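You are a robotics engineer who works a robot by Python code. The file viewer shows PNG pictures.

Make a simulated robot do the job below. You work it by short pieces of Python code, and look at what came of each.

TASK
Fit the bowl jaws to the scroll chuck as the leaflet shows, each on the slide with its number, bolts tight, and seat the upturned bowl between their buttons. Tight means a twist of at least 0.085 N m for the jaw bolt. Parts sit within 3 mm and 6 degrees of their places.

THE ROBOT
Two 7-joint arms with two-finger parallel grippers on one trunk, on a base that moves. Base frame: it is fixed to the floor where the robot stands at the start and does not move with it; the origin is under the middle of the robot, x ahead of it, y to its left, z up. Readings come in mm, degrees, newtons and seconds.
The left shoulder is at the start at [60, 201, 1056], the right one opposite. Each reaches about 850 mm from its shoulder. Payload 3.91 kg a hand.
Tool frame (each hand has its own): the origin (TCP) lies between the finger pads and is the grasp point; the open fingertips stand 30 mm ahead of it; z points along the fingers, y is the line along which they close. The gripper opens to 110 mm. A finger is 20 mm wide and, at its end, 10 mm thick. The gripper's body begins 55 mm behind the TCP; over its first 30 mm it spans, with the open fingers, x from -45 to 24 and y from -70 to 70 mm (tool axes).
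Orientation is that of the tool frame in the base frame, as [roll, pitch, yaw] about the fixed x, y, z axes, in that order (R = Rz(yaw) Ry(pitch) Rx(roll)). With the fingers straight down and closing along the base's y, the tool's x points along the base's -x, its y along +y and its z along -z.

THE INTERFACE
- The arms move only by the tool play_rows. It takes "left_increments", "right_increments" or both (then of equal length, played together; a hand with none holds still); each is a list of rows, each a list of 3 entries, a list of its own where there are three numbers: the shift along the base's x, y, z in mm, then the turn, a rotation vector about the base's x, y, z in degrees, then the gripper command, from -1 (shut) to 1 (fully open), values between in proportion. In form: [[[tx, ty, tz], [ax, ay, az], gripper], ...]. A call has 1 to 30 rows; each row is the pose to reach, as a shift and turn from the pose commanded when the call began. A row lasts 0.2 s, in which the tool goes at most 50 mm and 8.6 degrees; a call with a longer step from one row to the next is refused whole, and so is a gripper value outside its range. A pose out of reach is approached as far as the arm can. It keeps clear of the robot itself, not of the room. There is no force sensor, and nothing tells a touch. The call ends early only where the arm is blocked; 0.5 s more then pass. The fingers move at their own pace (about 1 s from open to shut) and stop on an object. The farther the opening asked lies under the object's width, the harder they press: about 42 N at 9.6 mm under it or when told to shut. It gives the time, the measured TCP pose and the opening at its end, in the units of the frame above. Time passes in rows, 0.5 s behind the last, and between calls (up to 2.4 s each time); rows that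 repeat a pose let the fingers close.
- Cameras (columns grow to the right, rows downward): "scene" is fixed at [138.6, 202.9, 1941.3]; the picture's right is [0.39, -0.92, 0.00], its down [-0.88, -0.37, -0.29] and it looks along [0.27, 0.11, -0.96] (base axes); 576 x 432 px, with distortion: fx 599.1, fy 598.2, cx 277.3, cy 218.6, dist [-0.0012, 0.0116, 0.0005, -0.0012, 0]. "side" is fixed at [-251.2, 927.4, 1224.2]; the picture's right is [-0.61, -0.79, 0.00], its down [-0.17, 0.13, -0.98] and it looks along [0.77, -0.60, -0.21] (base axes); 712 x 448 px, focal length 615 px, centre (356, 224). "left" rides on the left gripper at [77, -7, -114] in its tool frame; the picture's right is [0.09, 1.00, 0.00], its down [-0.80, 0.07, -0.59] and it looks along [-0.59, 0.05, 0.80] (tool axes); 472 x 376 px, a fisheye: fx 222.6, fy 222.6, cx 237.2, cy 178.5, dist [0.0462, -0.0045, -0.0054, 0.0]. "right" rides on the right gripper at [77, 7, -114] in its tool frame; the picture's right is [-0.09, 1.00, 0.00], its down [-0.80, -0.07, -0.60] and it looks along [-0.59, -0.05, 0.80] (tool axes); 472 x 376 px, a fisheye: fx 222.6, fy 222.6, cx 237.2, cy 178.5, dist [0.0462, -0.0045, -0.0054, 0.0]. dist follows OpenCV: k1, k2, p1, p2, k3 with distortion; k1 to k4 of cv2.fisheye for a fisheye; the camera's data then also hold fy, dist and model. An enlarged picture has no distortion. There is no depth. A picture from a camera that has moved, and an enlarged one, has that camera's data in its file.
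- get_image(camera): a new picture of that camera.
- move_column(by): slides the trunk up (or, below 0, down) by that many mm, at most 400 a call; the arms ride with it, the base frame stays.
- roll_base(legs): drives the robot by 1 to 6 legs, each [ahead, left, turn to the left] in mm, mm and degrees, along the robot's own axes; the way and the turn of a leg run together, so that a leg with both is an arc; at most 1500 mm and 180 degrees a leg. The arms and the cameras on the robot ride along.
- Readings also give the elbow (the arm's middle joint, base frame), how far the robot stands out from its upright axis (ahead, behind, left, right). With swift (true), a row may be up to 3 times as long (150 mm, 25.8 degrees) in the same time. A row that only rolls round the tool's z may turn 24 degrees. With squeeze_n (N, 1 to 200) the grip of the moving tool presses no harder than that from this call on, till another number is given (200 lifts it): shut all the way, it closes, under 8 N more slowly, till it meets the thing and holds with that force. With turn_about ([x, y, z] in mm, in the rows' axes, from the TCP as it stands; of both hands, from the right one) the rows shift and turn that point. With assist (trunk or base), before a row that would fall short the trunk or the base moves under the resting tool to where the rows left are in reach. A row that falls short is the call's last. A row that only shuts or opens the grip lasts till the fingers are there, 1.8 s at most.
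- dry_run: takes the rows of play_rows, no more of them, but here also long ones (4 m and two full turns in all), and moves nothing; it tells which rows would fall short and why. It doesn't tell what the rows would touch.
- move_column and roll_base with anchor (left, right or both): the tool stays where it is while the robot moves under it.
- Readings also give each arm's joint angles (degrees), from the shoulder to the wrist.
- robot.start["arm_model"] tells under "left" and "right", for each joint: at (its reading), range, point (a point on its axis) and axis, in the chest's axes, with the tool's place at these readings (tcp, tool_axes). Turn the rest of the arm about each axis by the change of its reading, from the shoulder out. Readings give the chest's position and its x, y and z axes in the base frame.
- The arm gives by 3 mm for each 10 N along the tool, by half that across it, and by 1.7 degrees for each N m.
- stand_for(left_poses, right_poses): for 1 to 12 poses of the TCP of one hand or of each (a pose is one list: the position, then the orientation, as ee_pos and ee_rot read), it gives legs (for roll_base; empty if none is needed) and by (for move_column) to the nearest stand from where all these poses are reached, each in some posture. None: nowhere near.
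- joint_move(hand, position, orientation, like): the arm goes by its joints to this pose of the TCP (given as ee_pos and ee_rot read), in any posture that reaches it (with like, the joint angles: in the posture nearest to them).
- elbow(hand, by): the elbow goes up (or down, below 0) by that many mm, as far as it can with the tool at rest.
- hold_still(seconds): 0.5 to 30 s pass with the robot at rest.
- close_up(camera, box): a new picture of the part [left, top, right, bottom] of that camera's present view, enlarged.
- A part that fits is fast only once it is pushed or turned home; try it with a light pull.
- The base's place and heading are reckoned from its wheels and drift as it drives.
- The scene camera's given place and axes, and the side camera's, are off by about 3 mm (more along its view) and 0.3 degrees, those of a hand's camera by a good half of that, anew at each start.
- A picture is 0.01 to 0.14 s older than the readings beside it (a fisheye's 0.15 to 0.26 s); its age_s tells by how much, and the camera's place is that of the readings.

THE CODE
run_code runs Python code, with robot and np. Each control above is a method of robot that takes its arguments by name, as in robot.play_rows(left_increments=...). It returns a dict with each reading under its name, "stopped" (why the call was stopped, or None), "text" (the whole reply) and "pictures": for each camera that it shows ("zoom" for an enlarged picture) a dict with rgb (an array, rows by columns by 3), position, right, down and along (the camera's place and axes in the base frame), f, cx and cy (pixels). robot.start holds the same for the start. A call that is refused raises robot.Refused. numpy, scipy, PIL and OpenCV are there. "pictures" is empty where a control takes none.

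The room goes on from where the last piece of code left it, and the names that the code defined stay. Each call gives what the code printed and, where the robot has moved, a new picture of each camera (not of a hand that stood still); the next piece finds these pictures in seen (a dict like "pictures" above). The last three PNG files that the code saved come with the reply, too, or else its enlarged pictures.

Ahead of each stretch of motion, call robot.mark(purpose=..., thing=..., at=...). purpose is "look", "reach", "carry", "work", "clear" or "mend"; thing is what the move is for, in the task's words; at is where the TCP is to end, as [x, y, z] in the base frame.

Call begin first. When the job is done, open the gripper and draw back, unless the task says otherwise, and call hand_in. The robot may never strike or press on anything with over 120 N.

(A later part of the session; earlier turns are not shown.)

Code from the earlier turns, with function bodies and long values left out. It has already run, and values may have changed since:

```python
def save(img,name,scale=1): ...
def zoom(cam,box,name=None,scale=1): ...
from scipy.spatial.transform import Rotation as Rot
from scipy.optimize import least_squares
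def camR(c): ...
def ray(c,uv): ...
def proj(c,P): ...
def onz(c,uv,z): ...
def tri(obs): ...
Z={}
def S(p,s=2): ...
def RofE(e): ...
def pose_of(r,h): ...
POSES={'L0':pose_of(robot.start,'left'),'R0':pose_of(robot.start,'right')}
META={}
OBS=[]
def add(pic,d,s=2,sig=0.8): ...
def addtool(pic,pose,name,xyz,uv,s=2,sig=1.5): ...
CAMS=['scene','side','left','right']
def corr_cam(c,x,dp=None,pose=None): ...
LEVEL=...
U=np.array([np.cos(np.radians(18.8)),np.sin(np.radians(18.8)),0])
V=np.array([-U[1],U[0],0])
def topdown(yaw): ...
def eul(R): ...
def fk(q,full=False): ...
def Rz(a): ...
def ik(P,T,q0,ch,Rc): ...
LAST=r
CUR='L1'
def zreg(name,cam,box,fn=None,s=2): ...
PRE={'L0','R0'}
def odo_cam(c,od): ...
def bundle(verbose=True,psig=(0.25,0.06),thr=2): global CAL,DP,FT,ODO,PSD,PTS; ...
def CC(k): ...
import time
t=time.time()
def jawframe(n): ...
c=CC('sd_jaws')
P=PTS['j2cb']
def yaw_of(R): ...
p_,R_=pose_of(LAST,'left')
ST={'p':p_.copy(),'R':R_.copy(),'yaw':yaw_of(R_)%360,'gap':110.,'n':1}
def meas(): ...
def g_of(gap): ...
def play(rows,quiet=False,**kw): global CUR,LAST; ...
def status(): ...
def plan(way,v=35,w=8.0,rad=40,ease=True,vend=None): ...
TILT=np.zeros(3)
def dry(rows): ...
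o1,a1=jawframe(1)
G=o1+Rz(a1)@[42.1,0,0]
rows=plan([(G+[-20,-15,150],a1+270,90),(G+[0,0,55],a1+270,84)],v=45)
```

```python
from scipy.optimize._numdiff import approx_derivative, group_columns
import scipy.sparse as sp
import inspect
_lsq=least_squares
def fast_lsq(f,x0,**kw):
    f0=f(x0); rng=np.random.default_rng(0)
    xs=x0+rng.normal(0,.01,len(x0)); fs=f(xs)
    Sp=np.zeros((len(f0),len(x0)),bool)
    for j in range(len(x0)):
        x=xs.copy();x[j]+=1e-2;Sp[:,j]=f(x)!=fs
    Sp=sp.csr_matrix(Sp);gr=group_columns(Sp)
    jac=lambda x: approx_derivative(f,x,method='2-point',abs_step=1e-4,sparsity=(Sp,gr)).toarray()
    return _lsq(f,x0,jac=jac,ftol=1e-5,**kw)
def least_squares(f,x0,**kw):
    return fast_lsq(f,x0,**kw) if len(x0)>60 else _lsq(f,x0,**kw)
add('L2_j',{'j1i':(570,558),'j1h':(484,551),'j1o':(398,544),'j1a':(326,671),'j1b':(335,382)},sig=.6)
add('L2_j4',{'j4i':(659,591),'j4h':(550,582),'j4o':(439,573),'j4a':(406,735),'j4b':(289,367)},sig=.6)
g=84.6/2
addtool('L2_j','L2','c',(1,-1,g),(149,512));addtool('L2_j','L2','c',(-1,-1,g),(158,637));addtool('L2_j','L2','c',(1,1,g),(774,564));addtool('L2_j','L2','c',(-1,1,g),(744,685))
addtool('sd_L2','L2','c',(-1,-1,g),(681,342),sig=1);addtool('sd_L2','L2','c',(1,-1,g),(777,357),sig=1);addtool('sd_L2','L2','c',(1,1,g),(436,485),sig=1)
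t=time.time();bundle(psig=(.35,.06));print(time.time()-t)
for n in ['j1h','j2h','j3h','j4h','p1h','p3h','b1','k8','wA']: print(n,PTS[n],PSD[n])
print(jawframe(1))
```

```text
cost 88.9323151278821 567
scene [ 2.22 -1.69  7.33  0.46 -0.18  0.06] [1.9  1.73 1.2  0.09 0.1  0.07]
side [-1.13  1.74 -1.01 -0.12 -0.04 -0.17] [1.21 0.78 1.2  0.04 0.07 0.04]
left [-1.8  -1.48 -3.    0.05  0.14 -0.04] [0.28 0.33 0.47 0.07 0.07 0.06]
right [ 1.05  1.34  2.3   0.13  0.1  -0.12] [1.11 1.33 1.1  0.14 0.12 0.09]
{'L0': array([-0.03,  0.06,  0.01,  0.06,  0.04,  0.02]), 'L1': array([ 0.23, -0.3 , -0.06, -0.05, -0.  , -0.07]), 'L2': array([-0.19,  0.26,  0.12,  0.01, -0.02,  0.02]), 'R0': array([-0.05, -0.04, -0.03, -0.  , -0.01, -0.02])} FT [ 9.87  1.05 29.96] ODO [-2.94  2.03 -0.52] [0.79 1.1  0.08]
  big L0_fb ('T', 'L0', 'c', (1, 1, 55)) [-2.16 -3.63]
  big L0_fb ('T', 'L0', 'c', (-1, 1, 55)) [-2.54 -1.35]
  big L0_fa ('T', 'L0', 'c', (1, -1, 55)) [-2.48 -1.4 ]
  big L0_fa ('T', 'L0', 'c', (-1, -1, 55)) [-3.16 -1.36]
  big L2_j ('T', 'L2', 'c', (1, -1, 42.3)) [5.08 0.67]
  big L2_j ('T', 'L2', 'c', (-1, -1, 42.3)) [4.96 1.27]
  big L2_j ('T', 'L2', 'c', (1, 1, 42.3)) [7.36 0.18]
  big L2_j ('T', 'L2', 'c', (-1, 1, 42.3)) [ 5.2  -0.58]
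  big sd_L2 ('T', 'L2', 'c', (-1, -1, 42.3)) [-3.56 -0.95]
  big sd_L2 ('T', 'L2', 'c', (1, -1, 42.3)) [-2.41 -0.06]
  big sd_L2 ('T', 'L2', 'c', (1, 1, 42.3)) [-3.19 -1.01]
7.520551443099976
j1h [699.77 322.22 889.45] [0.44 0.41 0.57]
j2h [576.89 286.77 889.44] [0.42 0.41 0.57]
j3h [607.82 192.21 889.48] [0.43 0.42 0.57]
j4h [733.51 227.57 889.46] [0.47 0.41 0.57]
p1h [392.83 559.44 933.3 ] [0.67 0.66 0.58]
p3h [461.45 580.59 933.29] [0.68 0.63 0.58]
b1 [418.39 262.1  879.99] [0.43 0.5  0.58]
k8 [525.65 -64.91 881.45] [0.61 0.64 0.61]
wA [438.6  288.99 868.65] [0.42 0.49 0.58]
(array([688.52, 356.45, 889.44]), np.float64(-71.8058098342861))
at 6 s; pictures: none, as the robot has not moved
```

```python
def bundle(verbose=True,psig=(0.35,0.06),thr=2):
    global CAL,PTS,DP,FT,ODO,PSD,FO
    names=sorted({o[1] for o in OBS if isinstance(o[1],str)})
    names=[n for n in names if len({META[o[0]] for o in OBS if o[1]==n})>1]
    ob=[o for o in OBS if not isinstance(o[1],str) or o[1] in names]
    pk=sorted({META[o[0]][1] for o in ob if META[o[0]][1]}|{o[1][1] for o in ob if not isinstance(o[1],str)})
    x0=np.concatenate([np.concatenate([CAL[c] for c in CAMS]),np.zeros(8*len(pk)),[10,0,30],ODO]+[PTS[n] if n in PTS else tri([(Z[o[0]],o[2]) for o in ob if o[1]==n])[0] for n in names])
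    i1=24+8*len(pk); ni={n:i for i,n in enumerate(names)}
    bypic={}
    for o in ob: bypic.setdefault(o[0],[]).append(o)
    def res(x,det=False):
        out=[];dd=[]
        P=x[i1+6:].reshape(-1,3); dq=dict(zip(pk,x[24:i1].reshape(-1,8))); dps={k:v[:6] for k,v in dq.items()}; ft=x[i1:i1+3]; od=x[i1+3:i1+6]
        for pic,os_ in bypic.items():
            cam,ps=META[pic]; i=CAMS.index(cam)
            c=corr_cam(Z[pic],x[6*i:6*i+6],dps.get(ps),POSES.get(ps))
            if ps is None or ps in PRE: c=odo_cam(c,od)
            X=[]
            for o in os_:
                if isinstance(o[1],str): X.append(P[ni[o[1]]])
                else:
                    _,pp,nm,q=o[1]; p,R=POSES[pp]; d=dq[pp]
                    loc=np.array([q[0]*ft[0],q[1]*(q[2]+ft[1]+d[7])+d[6],ft[2]])
                    w=p+d[:3]+Rot.from_rotvec(np.radians(d[3:6])).as_matrix()@R@loc
                    if pp in PRE: w=Rz(od[2])@w+[od[0],od[1],0]
                    X.append(w)
            e=np.atleast_2d(proj(c,X))-np.array([o[2] for o in os_])
            out.append((e/np.array([o[3] for o in os_])[:,None]).ravel())
            if det: dd+= [(pic,o[1],ee) for o,ee in zip(os_,e)]
        if det: return dd
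        out.append(x[:24]/np.array([3,3,5,.3,.3,.3]*2+[1.8,1.8,2.5,.18,.18,.18]*2))
        out.append(x[24:i1]/np.concatenate([[psig[0]]*3+[psig[1]]*3+[.3 if k in PRE else 1.5,.3] for k in pk]))
        out.append((ft-[10,0,30])/[.7,.7,.4]); out.append(od/[3,3,.6])
        for grp in LEVEL:
            g=[P[ni[n]][2] for n in grp if n in ni]
            if g: out.append((np.array(g)-np.mean(g))/0.15)
        return np.concatenate(out)
    s=least_squares(res,x0,loss='soft_l1',f_scale=2,max_nfev=25)
    x=s.x; CAL={c:x[6*i:6*i+6] for i,c in enumerate(CAMS)}; PTS={n:x[i1+6:].reshape(-1,3)[i] for n,i in ni.items()}; dq=dict(zip(pk,x[24:i1].reshape(-1,8)));DP={k:v[:6] for k,v in dq.items()};FO={k:v[6:] for k,v in dq.items()}; FT=x[i1:i1+3]; ODO=x[i1+3:i1+6]
    cov=np.linalg.inv(s.jac.T@s.jac); sd=np.sqrt(np.diag(cov))
    PSD={n:sd[i1+6:].reshape(-1,3)[i] for n,i in ni.items()}
    if verbose:
        print('cost',s.cost,len(s.fun))
        for i,c in enumerate(CAMS): print(c,CAL[c],sd[6*i:6*i+6])
        for k in pk: print(' ',k,dq[k])
        print('FT',FT,'ODO',ODO,sd[i1+3:i1+6])
        for pic,n,e in res(x,True):
            if np.linalg.norm(e)>thr: print('  big',pic,n,e)
bundle()
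for n in ['j1h','j2h','j3h','j4h','p1h','p3h','b1','k8','wA']: print(n,PTS[n],PSD[n])
print(jawframe(1))
```

```text
cost 56.34897863512292 575
scene [ 1.85 -1.73  7.67  0.47 -0.18  0.06] [1.88 1.74 1.21 0.09 0.1  0.07]
side [-1.35  1.61 -0.35 -0.12 -0.06 -0.18] [1.23 0.78 1.22 0.04 0.07 0.04]
left [-1.74 -1.49 -3.28  0.04  0.13 -0.04] [0.41 0.34 0.47 0.07 0.07 0.06]
right [ 1.34  1.24  2.17  0.12  0.08 -0.12] [1.14 1.32 1.1  0.14 0.12 0.09]
  L0 [-0.05  0.02  0.01  0.08  0.04  0.02  0.38  0.14]
  L1 [ 0.26 -0.35 -0.12 -0.06 -0.   -0.05 -0.   -0.  ]
  L2 [-0.22  0.32  0.13 -0.01 -0.01 -0.   -1.67 -0.  ]
  R0 [-0.02 -0.01  0.01 -0.   -0.01 -0.02 -0.04  0.01]
FT [ 9.83  0.97 29.96] ODO [-2.63  1.46 -0.49] [0.81 1.09 0.08]
  big L0_fb ('T', 'L0', 'c', (1, 1, 55)) [-0.2  -2.52]
j1h [699.36 322.18 889.96] [0.44 0.51 0.57]
j2h [576.58 286.72 889.95] [0.41 0.5  0.57]
j3h [607.52 192.26 889.99] [0.43 0.51 0.57]
j4h [733.07 227.67 889.97] [0.46 0.51 0.57]
p1h [392.55 559.11 933.78] [0.66 0.7  0.58]
p3h [461.1  580.24 933.78] [0.67 0.67 0.58]
b1 [418.24 262.03 880.47] [0.43 0.56 0.58]
k8 [525.55 -64.69 881.91] [0.6  0.72 0.61]
wA [438.43 288.9  869.16] [0.42 0.56 0.58]
(array([688.11, 356.41, 889.96]), np.float64(-71.80163722273821))
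at 6 s; pictures: none, as the robot has not moved
```

```python
def upd_off():
    global OFF,YOFF,TILT
    p,R=meas(); OFF=p-ST['p']; e=np.degrees(Rot.from_matrix(R@ST['R'].T).as_rotvec()); YOFF=e[2]; TILT=-np.array([e[0],e[1],0])
def W(p,yaw,gap): return (np.array(p,float)-OFF,yaw-YOFF,gap)
def hold(gap,n=1): return [(ST['p'].copy(),ST['R'].copy(),gap)]*n
def then(rows,gap,n=1): return rows+[(rows[-1][0],rows[-1][1],gap)]*n
upd_off()
o1,a1=jawframe(1); G=o1+Rz(a1)@[42.1,0,0]
rows=plan([W(G+[0,0,40],a1+270,84),W(G+[0,0,24.5],a1+270,84)],v=15,rad=8)
play(then(rows,84,1))
play(hold(0,1))
zreg(CUR+'_j','left',[160,70,320,210],'a.png')
zreg('sd_'+CUR,'side',[255,225,373,299],'c.png')
```

```text
L3 t 7.3 pos [702.2 316.9 913.8] yaw 198.50 tilt [-0.16 -0.16] gap 84.6 | meas-cmd [-2.05  0.5  -0.54] [-0.28  0.22  0.34] | q [42.0, 34.0, -26.1, 70.3, 5.8, 60.5, -5.1]
L4 t 8.8 pos [702.4 317.2 913.4] yaw 198.20 tilt [-0.19 -0.06] gap 71.0 | meas-cmd [-1.85  0.8  -0.94] [-0.19  0.25  0.04] | q [42.1, 34.2, -26.0, 70.1, 5.7, 60.6, -5.4]
at 9 s; pictures: scene, left, side, a.png, c.png
```

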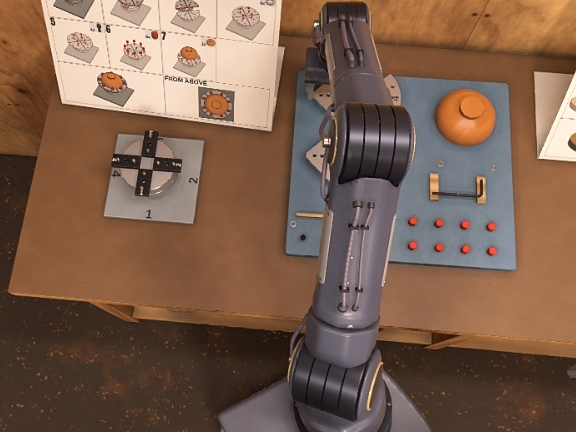

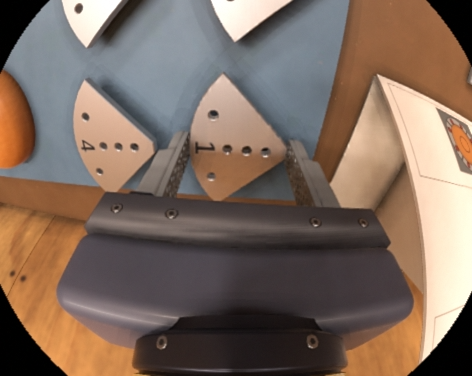

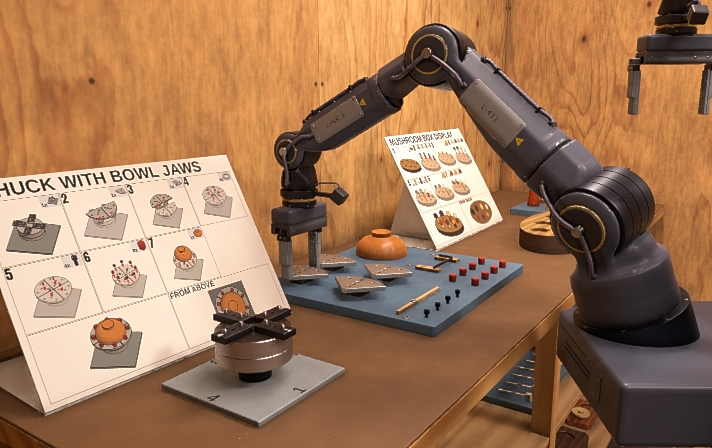

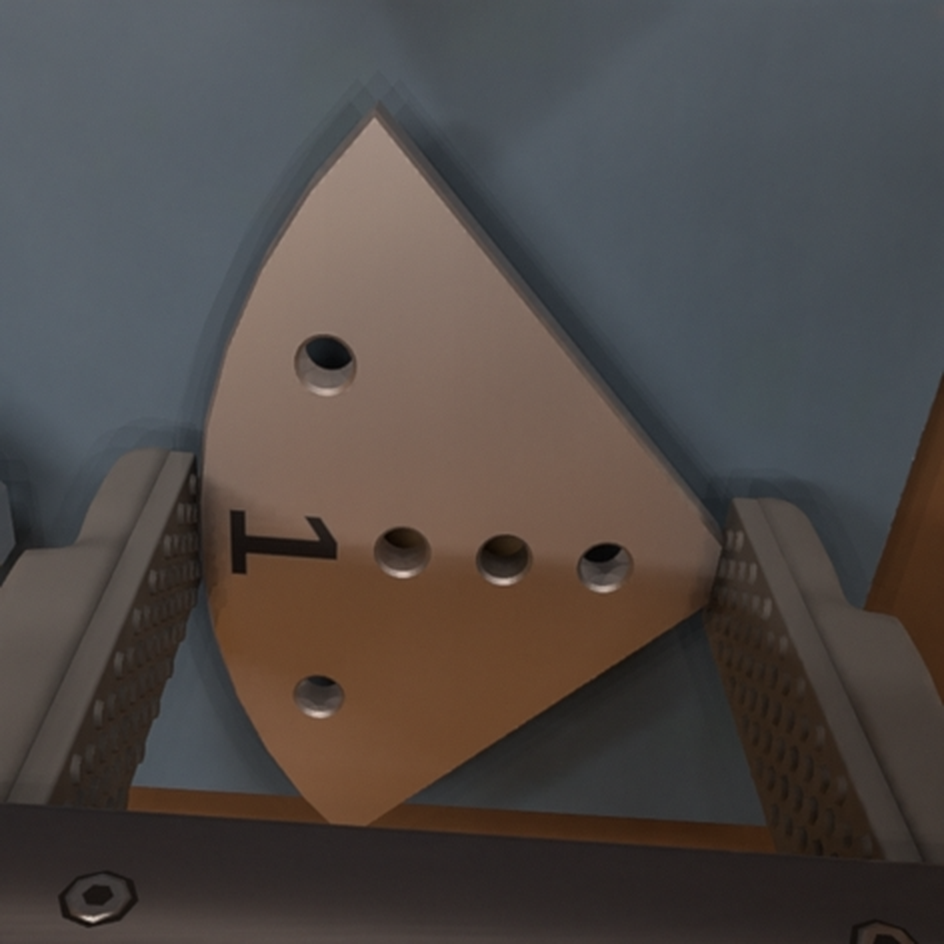

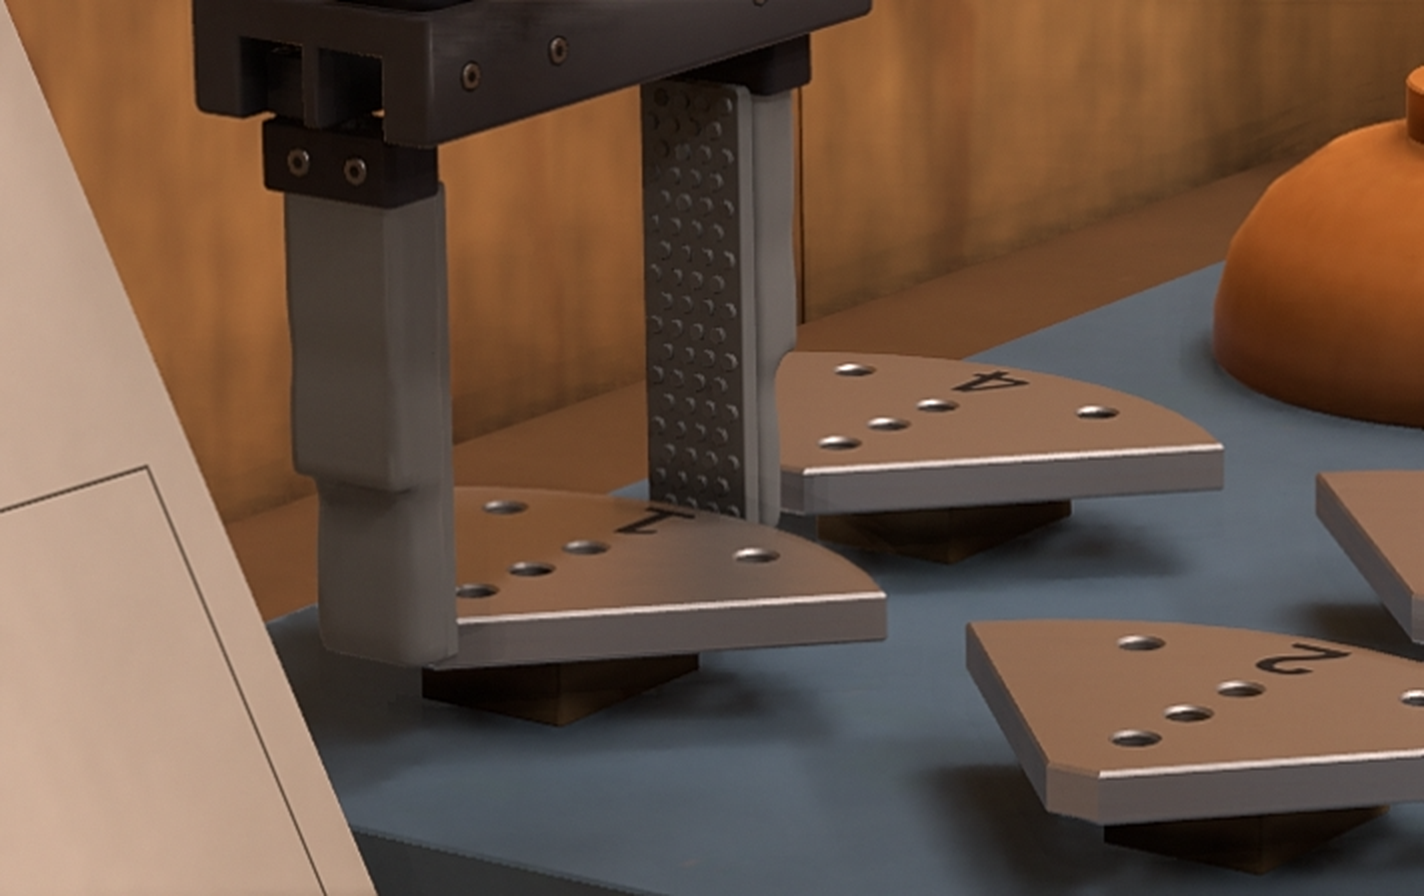

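```python
def chuckframe():
    c=np.mean([PTS['p%d%s'%(i,t)] for i in range(1,5) for t in 'iho'],0); c[2]=np.mean([PTS['p%dh'%i][2] for i in range(1,5)])
    d=PTS['p3o']-PTS['p1o'];e=PTS['p4o']-PTS['p2o']
    return c,(np.degrees(np.arctan2(d[1],d[0]))+np.degrees(np.arctan2(e[1],e[0]))-90)/2
CK,CA=chuckframe();print(CK,CA)
def sang(n): return CA+(n-3)*90
JM={'i':[22,0,0],'h':[36,0,0],'o':[50,0,0],'a':[60.98,25.26,0],'b':[60.98,-25.26,0]}
def CN(k):
    "camera with mount correction only"
    cam,ps=META[k]; c=corr_cam(Z[k],CAL[cam])
    return odo_cam(c,ODO) if (ps is None or ps in PRE) else c
def fit_jaw(obs,o0,a0,full=True):
    def f(x):
        R=Rot.from_rotvec(np.radians([x[4],x[5],0])).as_matrix()@Rz(x[3]);out=[]
        for pic,d in obs:
            for k,uv in d.items(): out+=list(proj(CN(pic),x[:3]+R@JM[k])-S(uv))
        return np.r_[out,x[4:6]/1.]
    s=_lsq(f,np.r_[o0,a0,0,0]);return s.x,np.abs(s.fun).max()
x,e=fit_jaw([('L4_j',{'i':(605,567),'h':(503,560),'o':(402,552),'a':(319,696),'b':(325,365)})],o1,a1);print(x,e)
p,R=meas(); JH=R.T@(x[:3]-p); JA=x[3]-yaw_of(R); print(JH,JA)
def uvz(u,v,z): return u*U+v*V+np.array([0,0,z])
def tcp_for_jaw(n,dz):
    yw=sang(n)-JA; yw=(yw-60)%360+60
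    return CK+[0,0,8+dz]-topdown(yw)@JH,yw
upd_off()
P,yw=tcp_for_jaw(1,12);print(P,yw)
p0=meas()[0]
rows=plan([W(p0+[0,0,70],198.2,0),W(uvz(590,130,1020),170,0),W(P+[0,0,45],yw,0),W(P,yw,0)],v=42,rad=45)
rows=[(p,R,0) for p,R,g in rows]
dry(rows)
robot.mark(purpose="carry",thing="bowl jaw 1",at=(P-[0,0,12]).tolist())
play(then(rows,0,1))
```

```text
[426.76 569.52 933.78] 17.25275713554052
[688.56 355.48 889.97 -71.75   0.09  -0.07] 0.3793275558535072
[ 1.11 40.69 23.43] 90.04745756166714
[388.22 556.43 977.21] 107.20529957387339
17 every row is in reach
L5 t 12.7 pos [388.1 555.5 979. ] yaw 107.40 tilt [0.1  0.03] gap 71.0 | meas-cmd [-1.97 -0.14  0.85] [-0.16  0.16  0.23] | q [72.7, 19.1, -49.3, 86.5, 26.7, 64.3, -158.6]
at 13 s; pictures: scene, left, side
```

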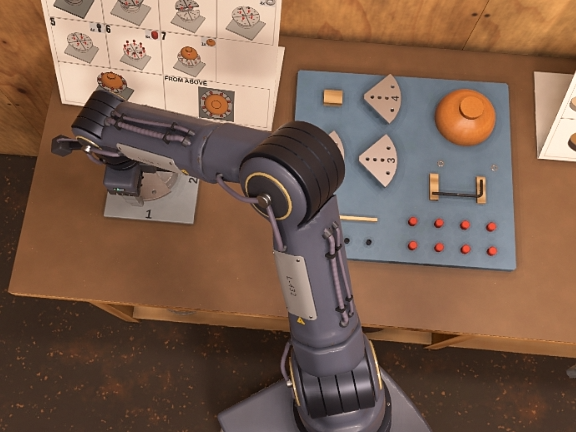

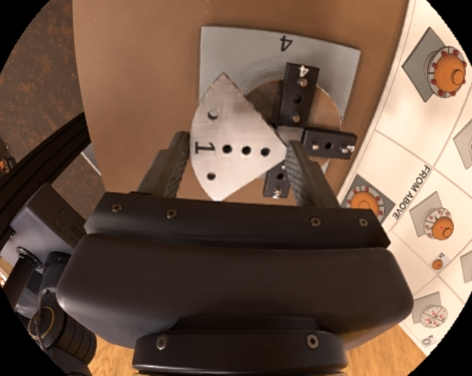

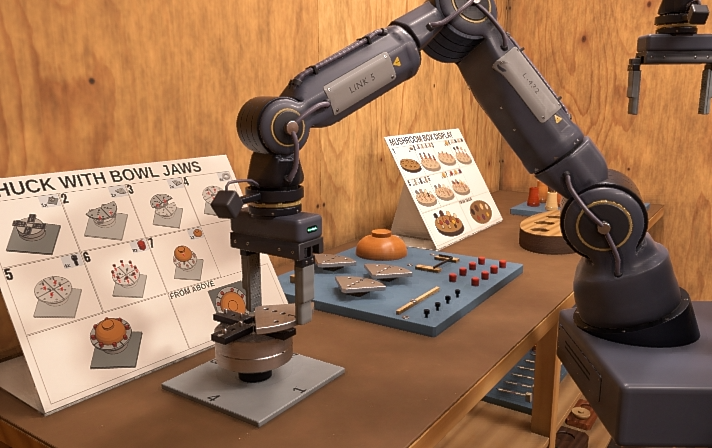

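```python
zreg(CUR+'_j','left',[190,90,300,200],'a.png')
zreg(CUR+'_c','left',[265,60,365,200],'b.png')
zreg('sd_'+CUR,'side',[203,280,321,354],'c.png')
```

```text
at 13 s; pictures: a.png, b.png, c.png
```

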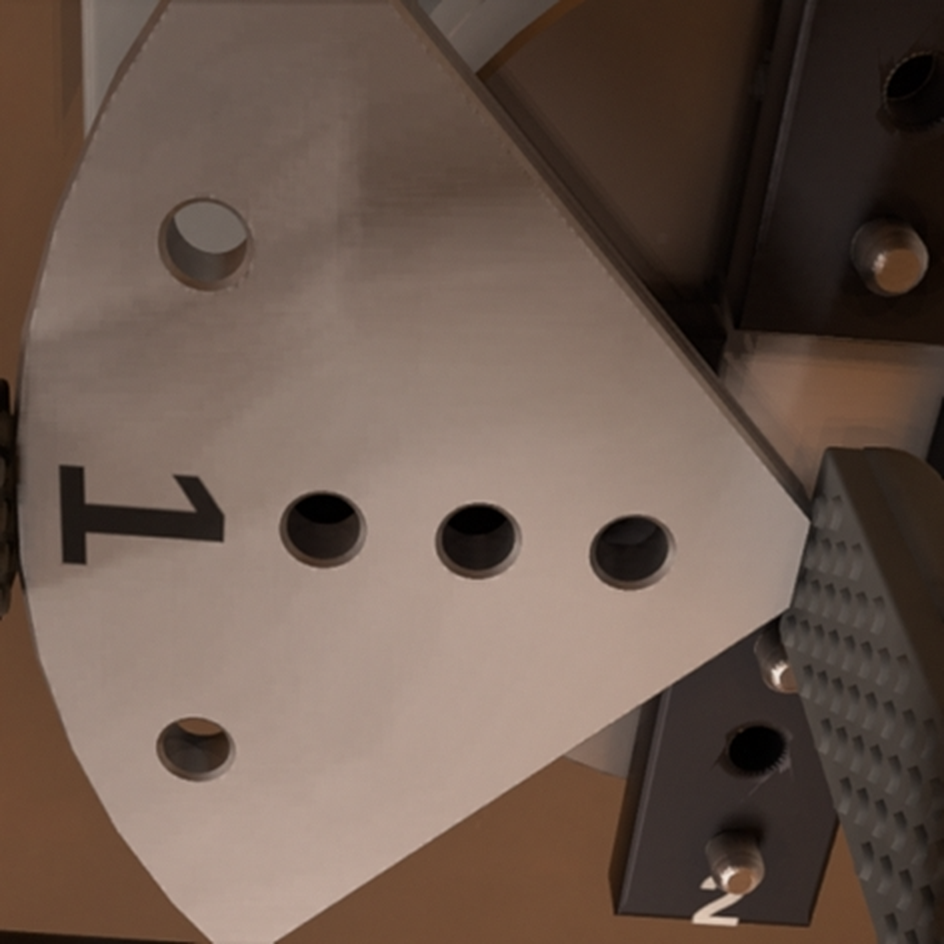

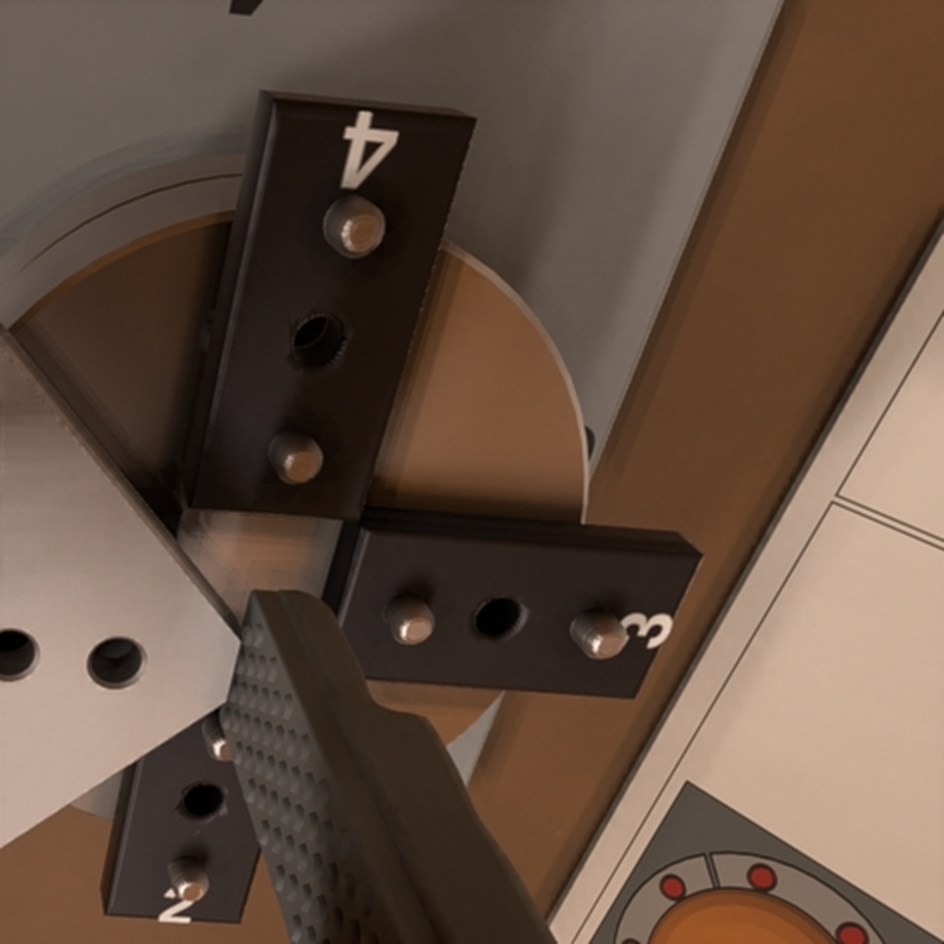

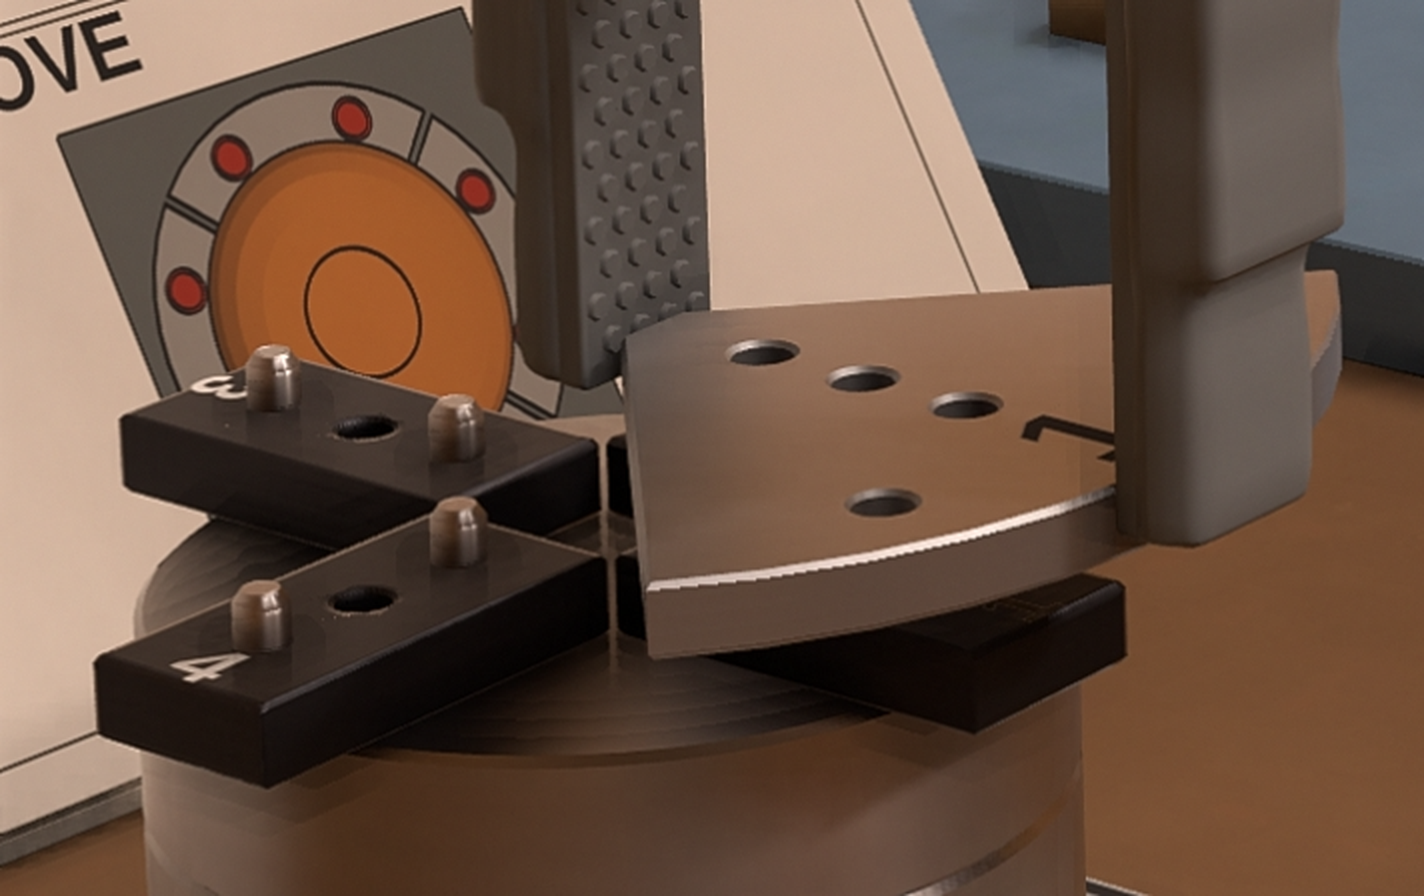

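```python
add('L5_c',{'p4o':(360,229),'p4h':(318,341),'p4i':(299,464),'p3i':(415,627),'p3h':(499,617),'p3o':(608,642),'p2h':(202,800),'p2o':(191,889)},sig=.7)
add('L5_j',{'p4i':(896,266),'p2o':(739,880),'p2h':(756,749),'A5i':(633,552),'A5h':(478,540),'A5o':(323,529),'A5a':(196,748),'A5b':(206,243)},sig=.7)
add('sd_L5',{'A5i':(763,352),'A5h':(864,378),'A5o':(967,405),'A5b':(883,502)},sig=.6)
g=35.5
addtool('sd_L5','L5','c',(1,1,g),(586,388),sig=1.5)
addtool('L5_j','L5','c',(1,1,g),(826,448),sig=1.5)
bundle()
CK,CA=chuckframe();print(CK,CA)
for k in 'ihob': print(k,Rz(-sang(1))@(PTS['A5'+k]-CK))
```

```text
cost 98.36644492345235 625
scene [ 0.35 -2.92  5.67  0.53 -0.24  0.05] [1.82 1.77 1.06 0.09 0.09 0.07]
side [-2.73  2.59 -1.95 -0.16 -0.12 -0.17] [1.23 0.74 1.04 0.03 0.07 0.04]
left [-1.43 -0.92 -4.06 -0.05  0.13 -0.07] [0.45 0.33 0.45 0.07 0.07 0.05]
right [ 1.01  1.32  1.64  0.12  0.1  -0.12] [1.13 1.33 1.08 0.14 0.12 0.09]
  L0 [ 0.05  0.08 -0.09  0.04  0.01  0.05  0.68  0.18]
  L1 [ 0.09 -0.41 -0.2  -0.1   0.02 -0.06 -0.    0.  ]
  L2 [-0.18  0.79 -0.28  0.02 -0.    0.   -1.32 -0.02]
  L5 [ 0.12 -0.21  0.62  0.03 -0.    0.   -0.29 -0.01]
  R0 [-0.14 -0.09  0.11 -0.01 -0.01 -0.02 -0.09  0.03]
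FT [ 9.99  1.22 29.99] ODO [-3.3   2.63 -0.53] [0.77 0.87 0.07]
  big L0_ch p4h [-1.35 -1.58]
  big L0_fb ('T', 'L0', 'c', (1, 1, 55)) [-0.14 -4.86]
  big L0_fa ('T', 'L0', 'c', (1, -1, 55)) [ 0.14 -2.22]
  big L5_j ('T', 'L5', 'c', (1, 1, 35.5)) [ 0.78 12.41]
  big sd_L5 ('T', 'L5', 'c', (1, 1, 35.5)) [ 3.2  -7.58]
[426.6  571.16 933.23] 17.32153261987753
i [21.83  1.55 19.78]
h [35.99  1.51 19.79]
o [50.    1.63 19.67]
b [ 61.05 -23.88  19.63]
at 13 s; pictures: none, as the robot has not moved
```

```python
def tool_ray(pic,uv,s=2):
    p,R=POSES[META[pic][1]];o,d=ray(CN(pic),S(uv,s));return R.T@(o-p),R.T@d
def onplane(o,d,ax,val): return o+d*(val-o[ax])/d[ax]
for pic,uv in [('L0_fa',(611,328)),('L0_fb',(288,287)),('L2_j',(149,512)),('L2_j',(774,564)),('L4_j',(194,452)),('L4_j',(733,498)),('L5_j',(826,448))]:
    o,d=tool_ray(pic,uv);print(pic,onplane(o,d,0,10),onplane(o,d,2,30))
p,R=POSES['L5'];P,e=tri([(CC('L5_j'),S((826,448))),(CC('sd_L5'),S((586,388)))]);print(R.T@(P-p-DP['L5'][:3]),e)
for k in 'ihob':print(R.T@(PTS['A5'+k]-p-DP['L5'][:3]))
```

```text
L0_fa [ 10.   -56.27  31.07] [ 10.5  -55.91  30.  ]
L0_fb [10.   56.31 28.03] [ 9.07 57.16 30.  ]
L2_j [ 10.   -44.57  29.82] [  9.92 -44.61  30.  ]
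L2_j [10.   41.79 29.3 ] [ 9.67 42.03 30.  ]
L4_j [ 10.   -38.25  30.6 ] [ 10.28 -38.13  30.  ]
L4_j [10.   36.26 29.3 ] [ 9.67 36.47 30.  ]
L5_j [10.   37.27 35.11] [12.4  35.72 30.  ]
[11.77 35.95 31.07] [0.17, 0.17]
[ 2.15 19.49 26.65]
[ 2.21  5.33 26.62]
[ 2.11 -8.68 26.71]
[ 27.63 -19.7   26.73]
at 13 s; pictures: none, as the robot has not moved
```

```python
for k in Z:
    if META[k][0]=='left':
        p,R=POSES[META[k][1]];c=Z[k]
        print(k,R.T@(c['position']-p),np.degrees(Rot.from_matrix((camR(c)@R)@(camR(Z['L0_j'])@POSES['L0'][1]).T).as_rotvec()),c['f'],c['cx'],c['cy'])
for pic,uv in [('L4_j',(605,567)),('L5_j',(633,552)),('L4_j',(325,365)),('L5_j',(206,243)),('L4_j',(733,498)),('L5_j',(826,448))]:
    c=Z[pic];u=S(uv);print(pic,(u[0]-c['cx'])/c['f']*1000,(u[1]-c['cy'])/c['f']*1000)
```

```text
L0_ch [  75.5    -4.9  -114.83] [0. 0. 0.] 962.4 -301.6 462.1
L0_j [  75.5    -4.9  -114.83] [0. 0. 0.] 982.8 413.6 349.2
L0_fa [  75.5    -4.9  -114.83] [0. 0. 0.] 1255.8 741.8 448.1
L0_fb [  75.5    -4.9  -114.83] [0. 0. 0.] 1255.8 -303.5 353.8
L0_base [  75.5    -4.9  -114.83] [0. 0. 0.] 419.6 418.3 588.3
L1_j [  77.93   -7.69 -115.39] [ 0.01 -0.03 -0.17] 598.3 -158.9 512.0
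L1_k [  77.93   -7.69 -115.39] [ 0.01 -0.03 -0.17] 829.7 224.1 466.2
L1_b [  77.93   -7.69 -115.39] [ 0.01 -0.03 -0.17] 815.2 -39.5 877.1
L2_j [  75.96   -7.14 -113.86] [ 0.17 -0.07  0.  ] 576.8 226.7 381.9
L2_j4 [  75.96   -7.14 -113.86] [ 0.17 -0.07  0.  ] 704.6 639.6 444.5
L4_j [  76.78   -6.57 -116.03] [ 0.11  0.04 -0.14] 585.7 226.9 352.8
L5_j [  77.81   -6.65 -112.81] [ 0.06 -0.14 -0.11] 893.6 201.0 382.3
L5_c [  77.81   -6.65 -112.81] [ 0.06 -0.14 -0.11] 621.9 -21.9 405.1
L4_j 128.6494792555916 -118.74679870240739
L5_j 128.97269471799464 -119.23679498657118
L4_j -110.38074099368278 -291.19002902509817
L5_j -109.94852282900627 -292.13294538943603
L4_j 237.92043708383127 -177.65067440669284
L5_j 236.96284691136972 -177.42837958818265
at 13 s; pictures: none, as the robot has not moved
```

```python
ks=['L0_j','L1_j','L2_j','L4_j','L5_j']
M0R={'left':Rot.from_matrix([camR(Z[k])@POSES[META[k][1]][1] for k in ks]).mean().as_matrix(),'right':camR(Z['R0_btn'])@POSES['R0'][1]}
M0p={'left':np.array([77,-7,-114.]),'right':np.array([77,7,-114.])}
EE=dict(POSES); RAW={}
def fuse(k):
    cam,ps=META[k]
    if ps is None or k in RAW: return
    c=Z[k];RAW[k]=dict(c)
    if ps not in EE: EE[ps]=POSES[ps]
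    Rc=camR(c).T@M0R[cam]; pc=np.array(c['position'])-Rc@M0p[cam]
    p=(EE[ps][0]+pc)/2; R=Rot.from_matrix([Rc,EE[ps][1]]).mean().as_matrix()
    POSES[ps]=(p,R); c=dict(c);c['position']=p+R@M0p[cam];c['right'],c['down'],c['along']=M0R[cam]@R.T;Z[k]=c
for k in list(Z): fuse(k)
def zreg(name,cam,box,fn=None,s=2):
    Z[name]=zoom(cam,box,fn,s); META[name]=(cam,CUR if cam=='left' else None); RAW.pop(name,None); fuse(name); return Z[name]
CMDS={'L2':EE['L2'][0]-[-2.99,.01,.12],'L4':EE['L4'][0]-[-1.85,.8,-.94],'L5':ST['p'].copy()}
bundle(psig=(.6,.08))
CK,CA=chuckframe();print(CK,CA)
for k in 'ihob': print(k,Rz(-sang(1))@(PTS['A5'+k]-CK))
for k in ['L2','L5']: print(k,'true-cmd',POSES[k][0]+DP[k][:3]-CMDS[k],'true-ee',POSES[k][0]+DP[k][:3]-EE[k][0])
```

```text
cost 58.53260289301181 625
scene [ 1.83 -2.48  8.05  0.53 -0.14  0.08] [1.92 1.81 1.28 0.1  0.1  0.07]
side [-1.61  1.85 -0.74 -0.12 -0.07 -0.13] [1.36 0.79 1.35 0.04 0.08 0.05]
left [-0.82  0.5  -2.94 -0.14  0.01  0.05] [0.38 0.34 0.46 0.08 0.08 0.06]
right [ 1.69  0.3   1.97  0.04  0.05 -0.09] [1.21 1.27 1.12 0.13 0.12 0.1 ]
  L0 [-0.55 -0.3  -0.23  0.06  0.   -0.01 -0.12  0.13]
  L1 [ 0.13 -0.34 -0.34 -0.05  0.03 -0.07 -0.    0.  ]
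  L2 [ 0.22  0.13 -0.07  0.02 -0.02  0.03 -0.29  0.05]
  L5 [-0.34  0.17  0.66  0.06  0.02  0.01 -0.24 -0.01]
  R0 [ 0.34  0.29  0.17 -0.01 -0.01 -0.02  0.03 -0.02]
FT [ 9.8   1.   29.98] ODO [-0.44  0.86 -0.4 ] [0.94 1.06 0.08]
  big L0_ch p4h [-1.31 -1.57]
  big L2_j ('T', 'L2', 'c', (-1, 1, 42.3)) [-1.36 -1.93]
[427.36 570.08 933.66] 17.490096184471277
i [21.8   1.59 19.75]
h [35.96  1.52 19.79]
o [49.98  1.62 19.7 ]
b [ 61.03 -23.86  19.68]
L2 true-cmd [-2.18  0.31  0.05] true-ee [ 0.81  0.3  -0.07]
L5 true-cmd [-2.16  0.53  0.91] true-ee [-0.19  0.66  0.06]
at 13 s; pictures: none, as the robot has not moved
```

```python
_play=play
def play(rows,**kw):
    r=_play(rows,**kw); CMDS[CUR]=ST['p'].copy(); EE[CUR]=POSES[CUR]; return r
def rel(steps,v=5,rad=2,w=8,gap=None,ease=True):
    "steps: list of (shift, dyaw[, gap]) from the present commanded pose"
    t0=np.degrees(Rot.from_matrix(ST['R']@topdown(ST['yaw']).T).as_rotvec())
    g0=ST['gap'] if gap is None else gap
    rows=plan([(ST['p']+np.array(s[0],float),ST['yaw']+s[1],s[2] if len(s)>2 else g0,t0) for s in steps],v=v,rad=rad,w=w,ease=ease)
    if gap is not None: rows=[(p,R,gap) for p,R,g in rows]
    return rows
d=Rz(sang(1))@[0.08,-1.57,0]
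play(rel([(d+[0,0,-3.5],0),(d+[0,0,-14.5],0)],v=2.5))
zreg(CUR+'_j','left',[190,60,365,200],'a.png')
zreg('sd_'+CUR,'side',[203,280,321,354],'c.png')
```

```text
L6 t 14.6 pos [387.2 557.8 966.6] yaw 107.50 tilt [-0.03  0.1 ] gap 71.0 | meas-cmd [-2.32  0.69  2.95] [-0.09  0.28  0.33] | q [73.8, 20.6, -48.5, 86.8, 27.9, 63.0, -159.5]
at 15 s; pictures: scene, left, side, a.png, c.png
```

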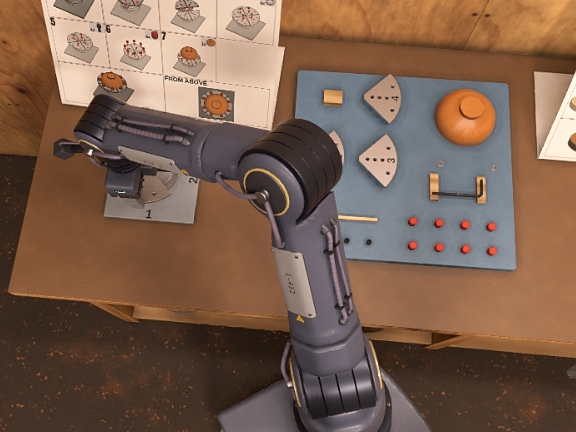

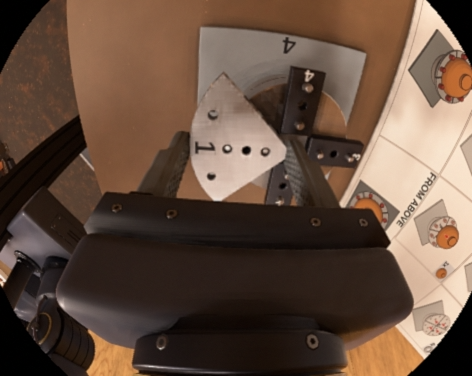

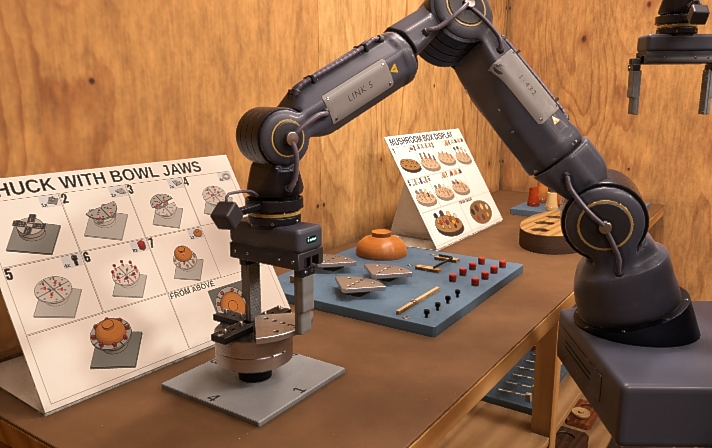

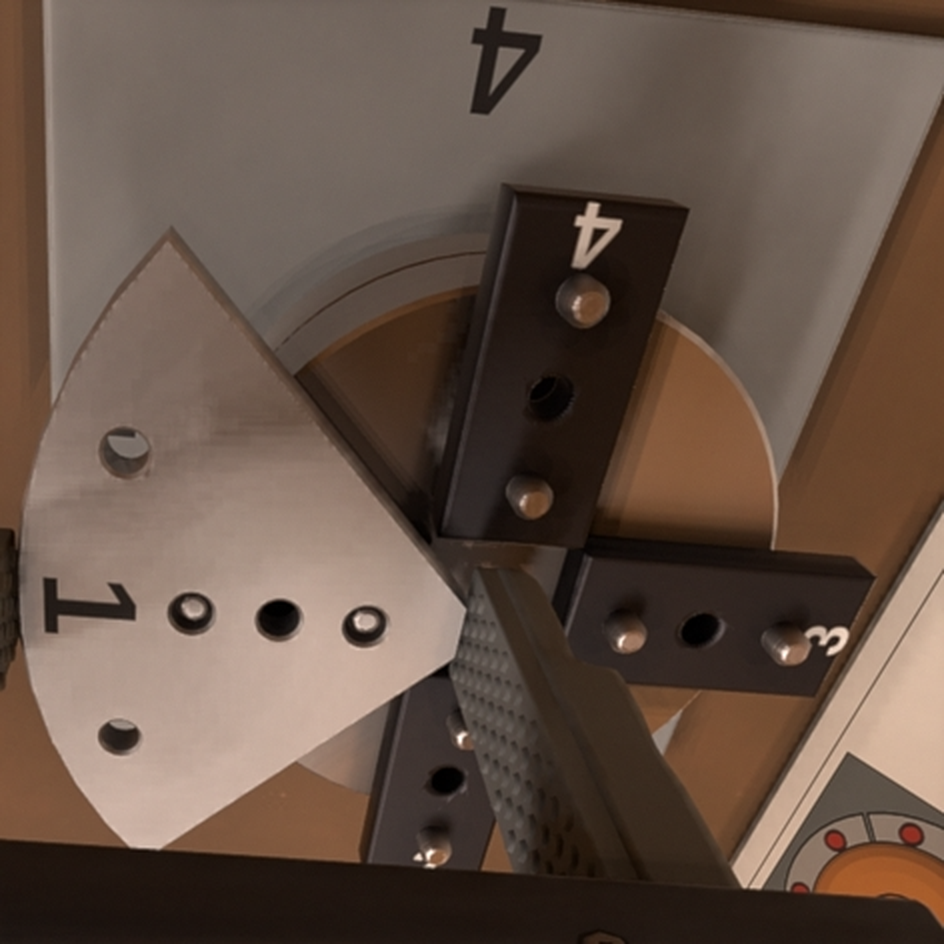

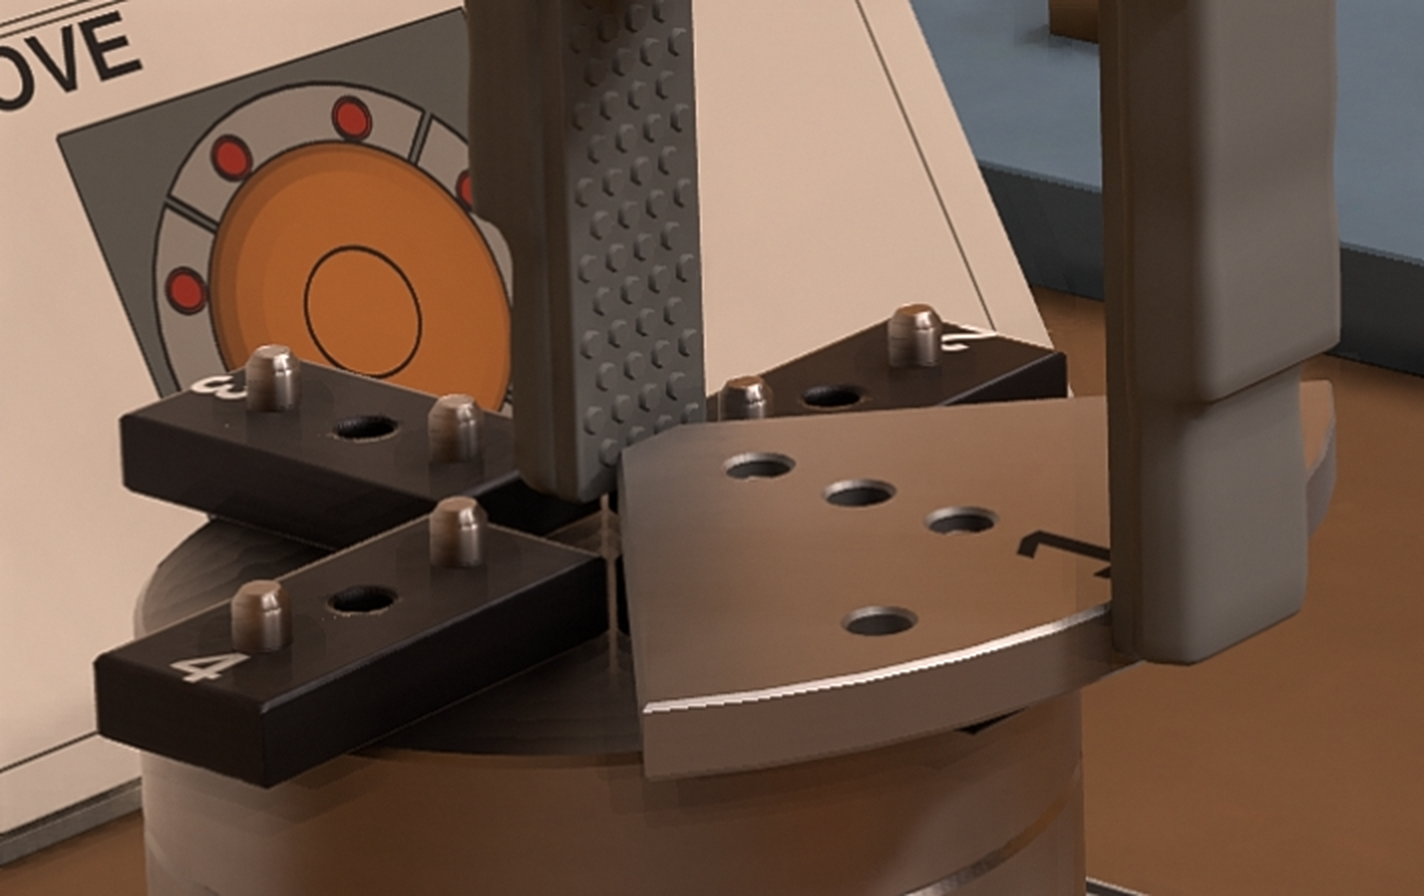

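```python
add('L6_j',{'p4o':(587,304),'p4h':(549,397),'p4i':(531,502),'p3i':(629,639),'p3h':(700,628),'p3o':(793,650),'p2h':(447,780),'p2o':(435,854),'J1i':(365,626),'J1h':(279,619),'J1o':(191,613),'J1a':(119,736),'J1b':(125,452)},sig=.7)
add('sd_L6',{'J1i':(759,465),'J1h':(859,492),'J1o':(962,520),'J1b':(879,621)},sig=.6)
bundle(psig=(.6,.08))
CK,CA=chuckframe();print(CK,CA)
for k in 'ihob': print(k,Rz(-sang(1))@(PTS['J1'+k]-CK))
def report_pose(k): 
    print(k,'true',POSES[k][0]+DP[k][:3],'true-cmd',POSES[k][0]+DP[k][:3]-CMDS[k],'true-ee',POSES[k][0]+DP[k][:3]-EE[k][0])
for k in ['L5','L6']: report_pose(k)
```

```text
cost 62.4344029811903 665
scene [ 1.99 -2.4   7.65  0.52 -0.13  0.07] [1.92 1.8  1.23 0.1  0.1  0.07]
side [-1.87  1.83 -1.16 -0.12 -0.08 -0.14] [1.35 0.75 1.3  0.04 0.08 0.05]
left [-0.81  0.5  -2.97 -0.13  0.02  0.03] [0.38 0.34 0.45 0.08 0.08 0.06]
right [ 1.62  0.33  1.95  0.05  0.05 -0.1 ] [1.2  1.27 1.12 0.13 0.12 0.1 ]
  L0 [-0.51 -0.27 -0.2   0.06  0.   -0.   -0.12  0.13]
  L1 [ 0.11 -0.26 -0.33 -0.04  0.03 -0.06  0.    0.  ]
  L2 [ 0.4   0.34 -0.16  0.02 -0.02  0.04 -0.28  0.05]
  L5 [-0.27  0.57  0.59  0.07  0.02  0.03 -0.25 -0.01]
  L6 [-0.2  -0.75  0.06 -0.01 -0.01 -0.07  0.   -0.  ]
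  R0 [ 0.31  0.26  0.2  -0.01 -0.01 -0.02  0.03 -0.01]
FT [ 9.8   1.02 29.98] ODO [-0.53  1.08 -0.4 ] [0.91 1.02 0.08]
  big L0_ch p4h [-1.37 -1.57]
  big L2_j ('T', 'L2', 'c', (-1, 1, 42.3)) [-1.27 -2.02]
[427.45 570.48 933.56] 17.493230667648078
i [22.12  0.24  7.73]
h [36.1   0.21  7.71]
o [50.17  0.28  7.65]
b [ 61.23 -25.11   7.58]
L5 true [387.98 556.56 978.98] true-cmd [-2.09  0.93  0.84] true-ee [-0.12  1.06 -0.02]
L6 true [387.52 557.58 966.74] true-cmd [-2.01  0.47  3.09] true-ee [ 0.32 -0.22  0.14]
at 15 s; pictures: none, as the robot has not moved
```

```python
OFF=np.array([-2.1,.45,.4]);YOFF=0.2;TILT=np.array([.17,-.19,0])
def here(): return ST['p']+OFF
def Y(): return ST['yaw']+YOFF
robot.mark(purpose="clear",thing="bowl jaw 1",at=(here()+[0,0,50]).tolist())
play(hold(79,1),quiet=True)
o2,a2=jawframe(2); G=o2+Rz(a2)@[42.1,5,0]
robot.mark(purpose="reach",thing="bowl jaw 2",at=(G+[0,0,24]).tolist())
rows=plan([W(here()+[0,0,60],Y(),79),W(G+[-10,20,120],a2+270,84),W(G+[0,0,70],a2+270,84),W(G+[0,0,24],a2+270,84)],v=42,rad=35)
play(then(rows,84,1))
zreg(CUR+'_j','left',[160,70,320,210],'a.png')
zreg('sd_'+CUR,'side',[300,240,418,314],'c.png')
```

```text
L8 t 19.6 pos [584.5 283.  914. ] yaw 198.10 tilt [0.07 0.44] gap 83.2 | meas-cmd [-1.83 -0.26  0.62] [0.27 0.12 0.02] | q [26.2, 18.8, -39.5, 101.9, 3.2, 45.1, -5.6]
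at 20 s; pictures: scene, left, side, a.png, c.png
```

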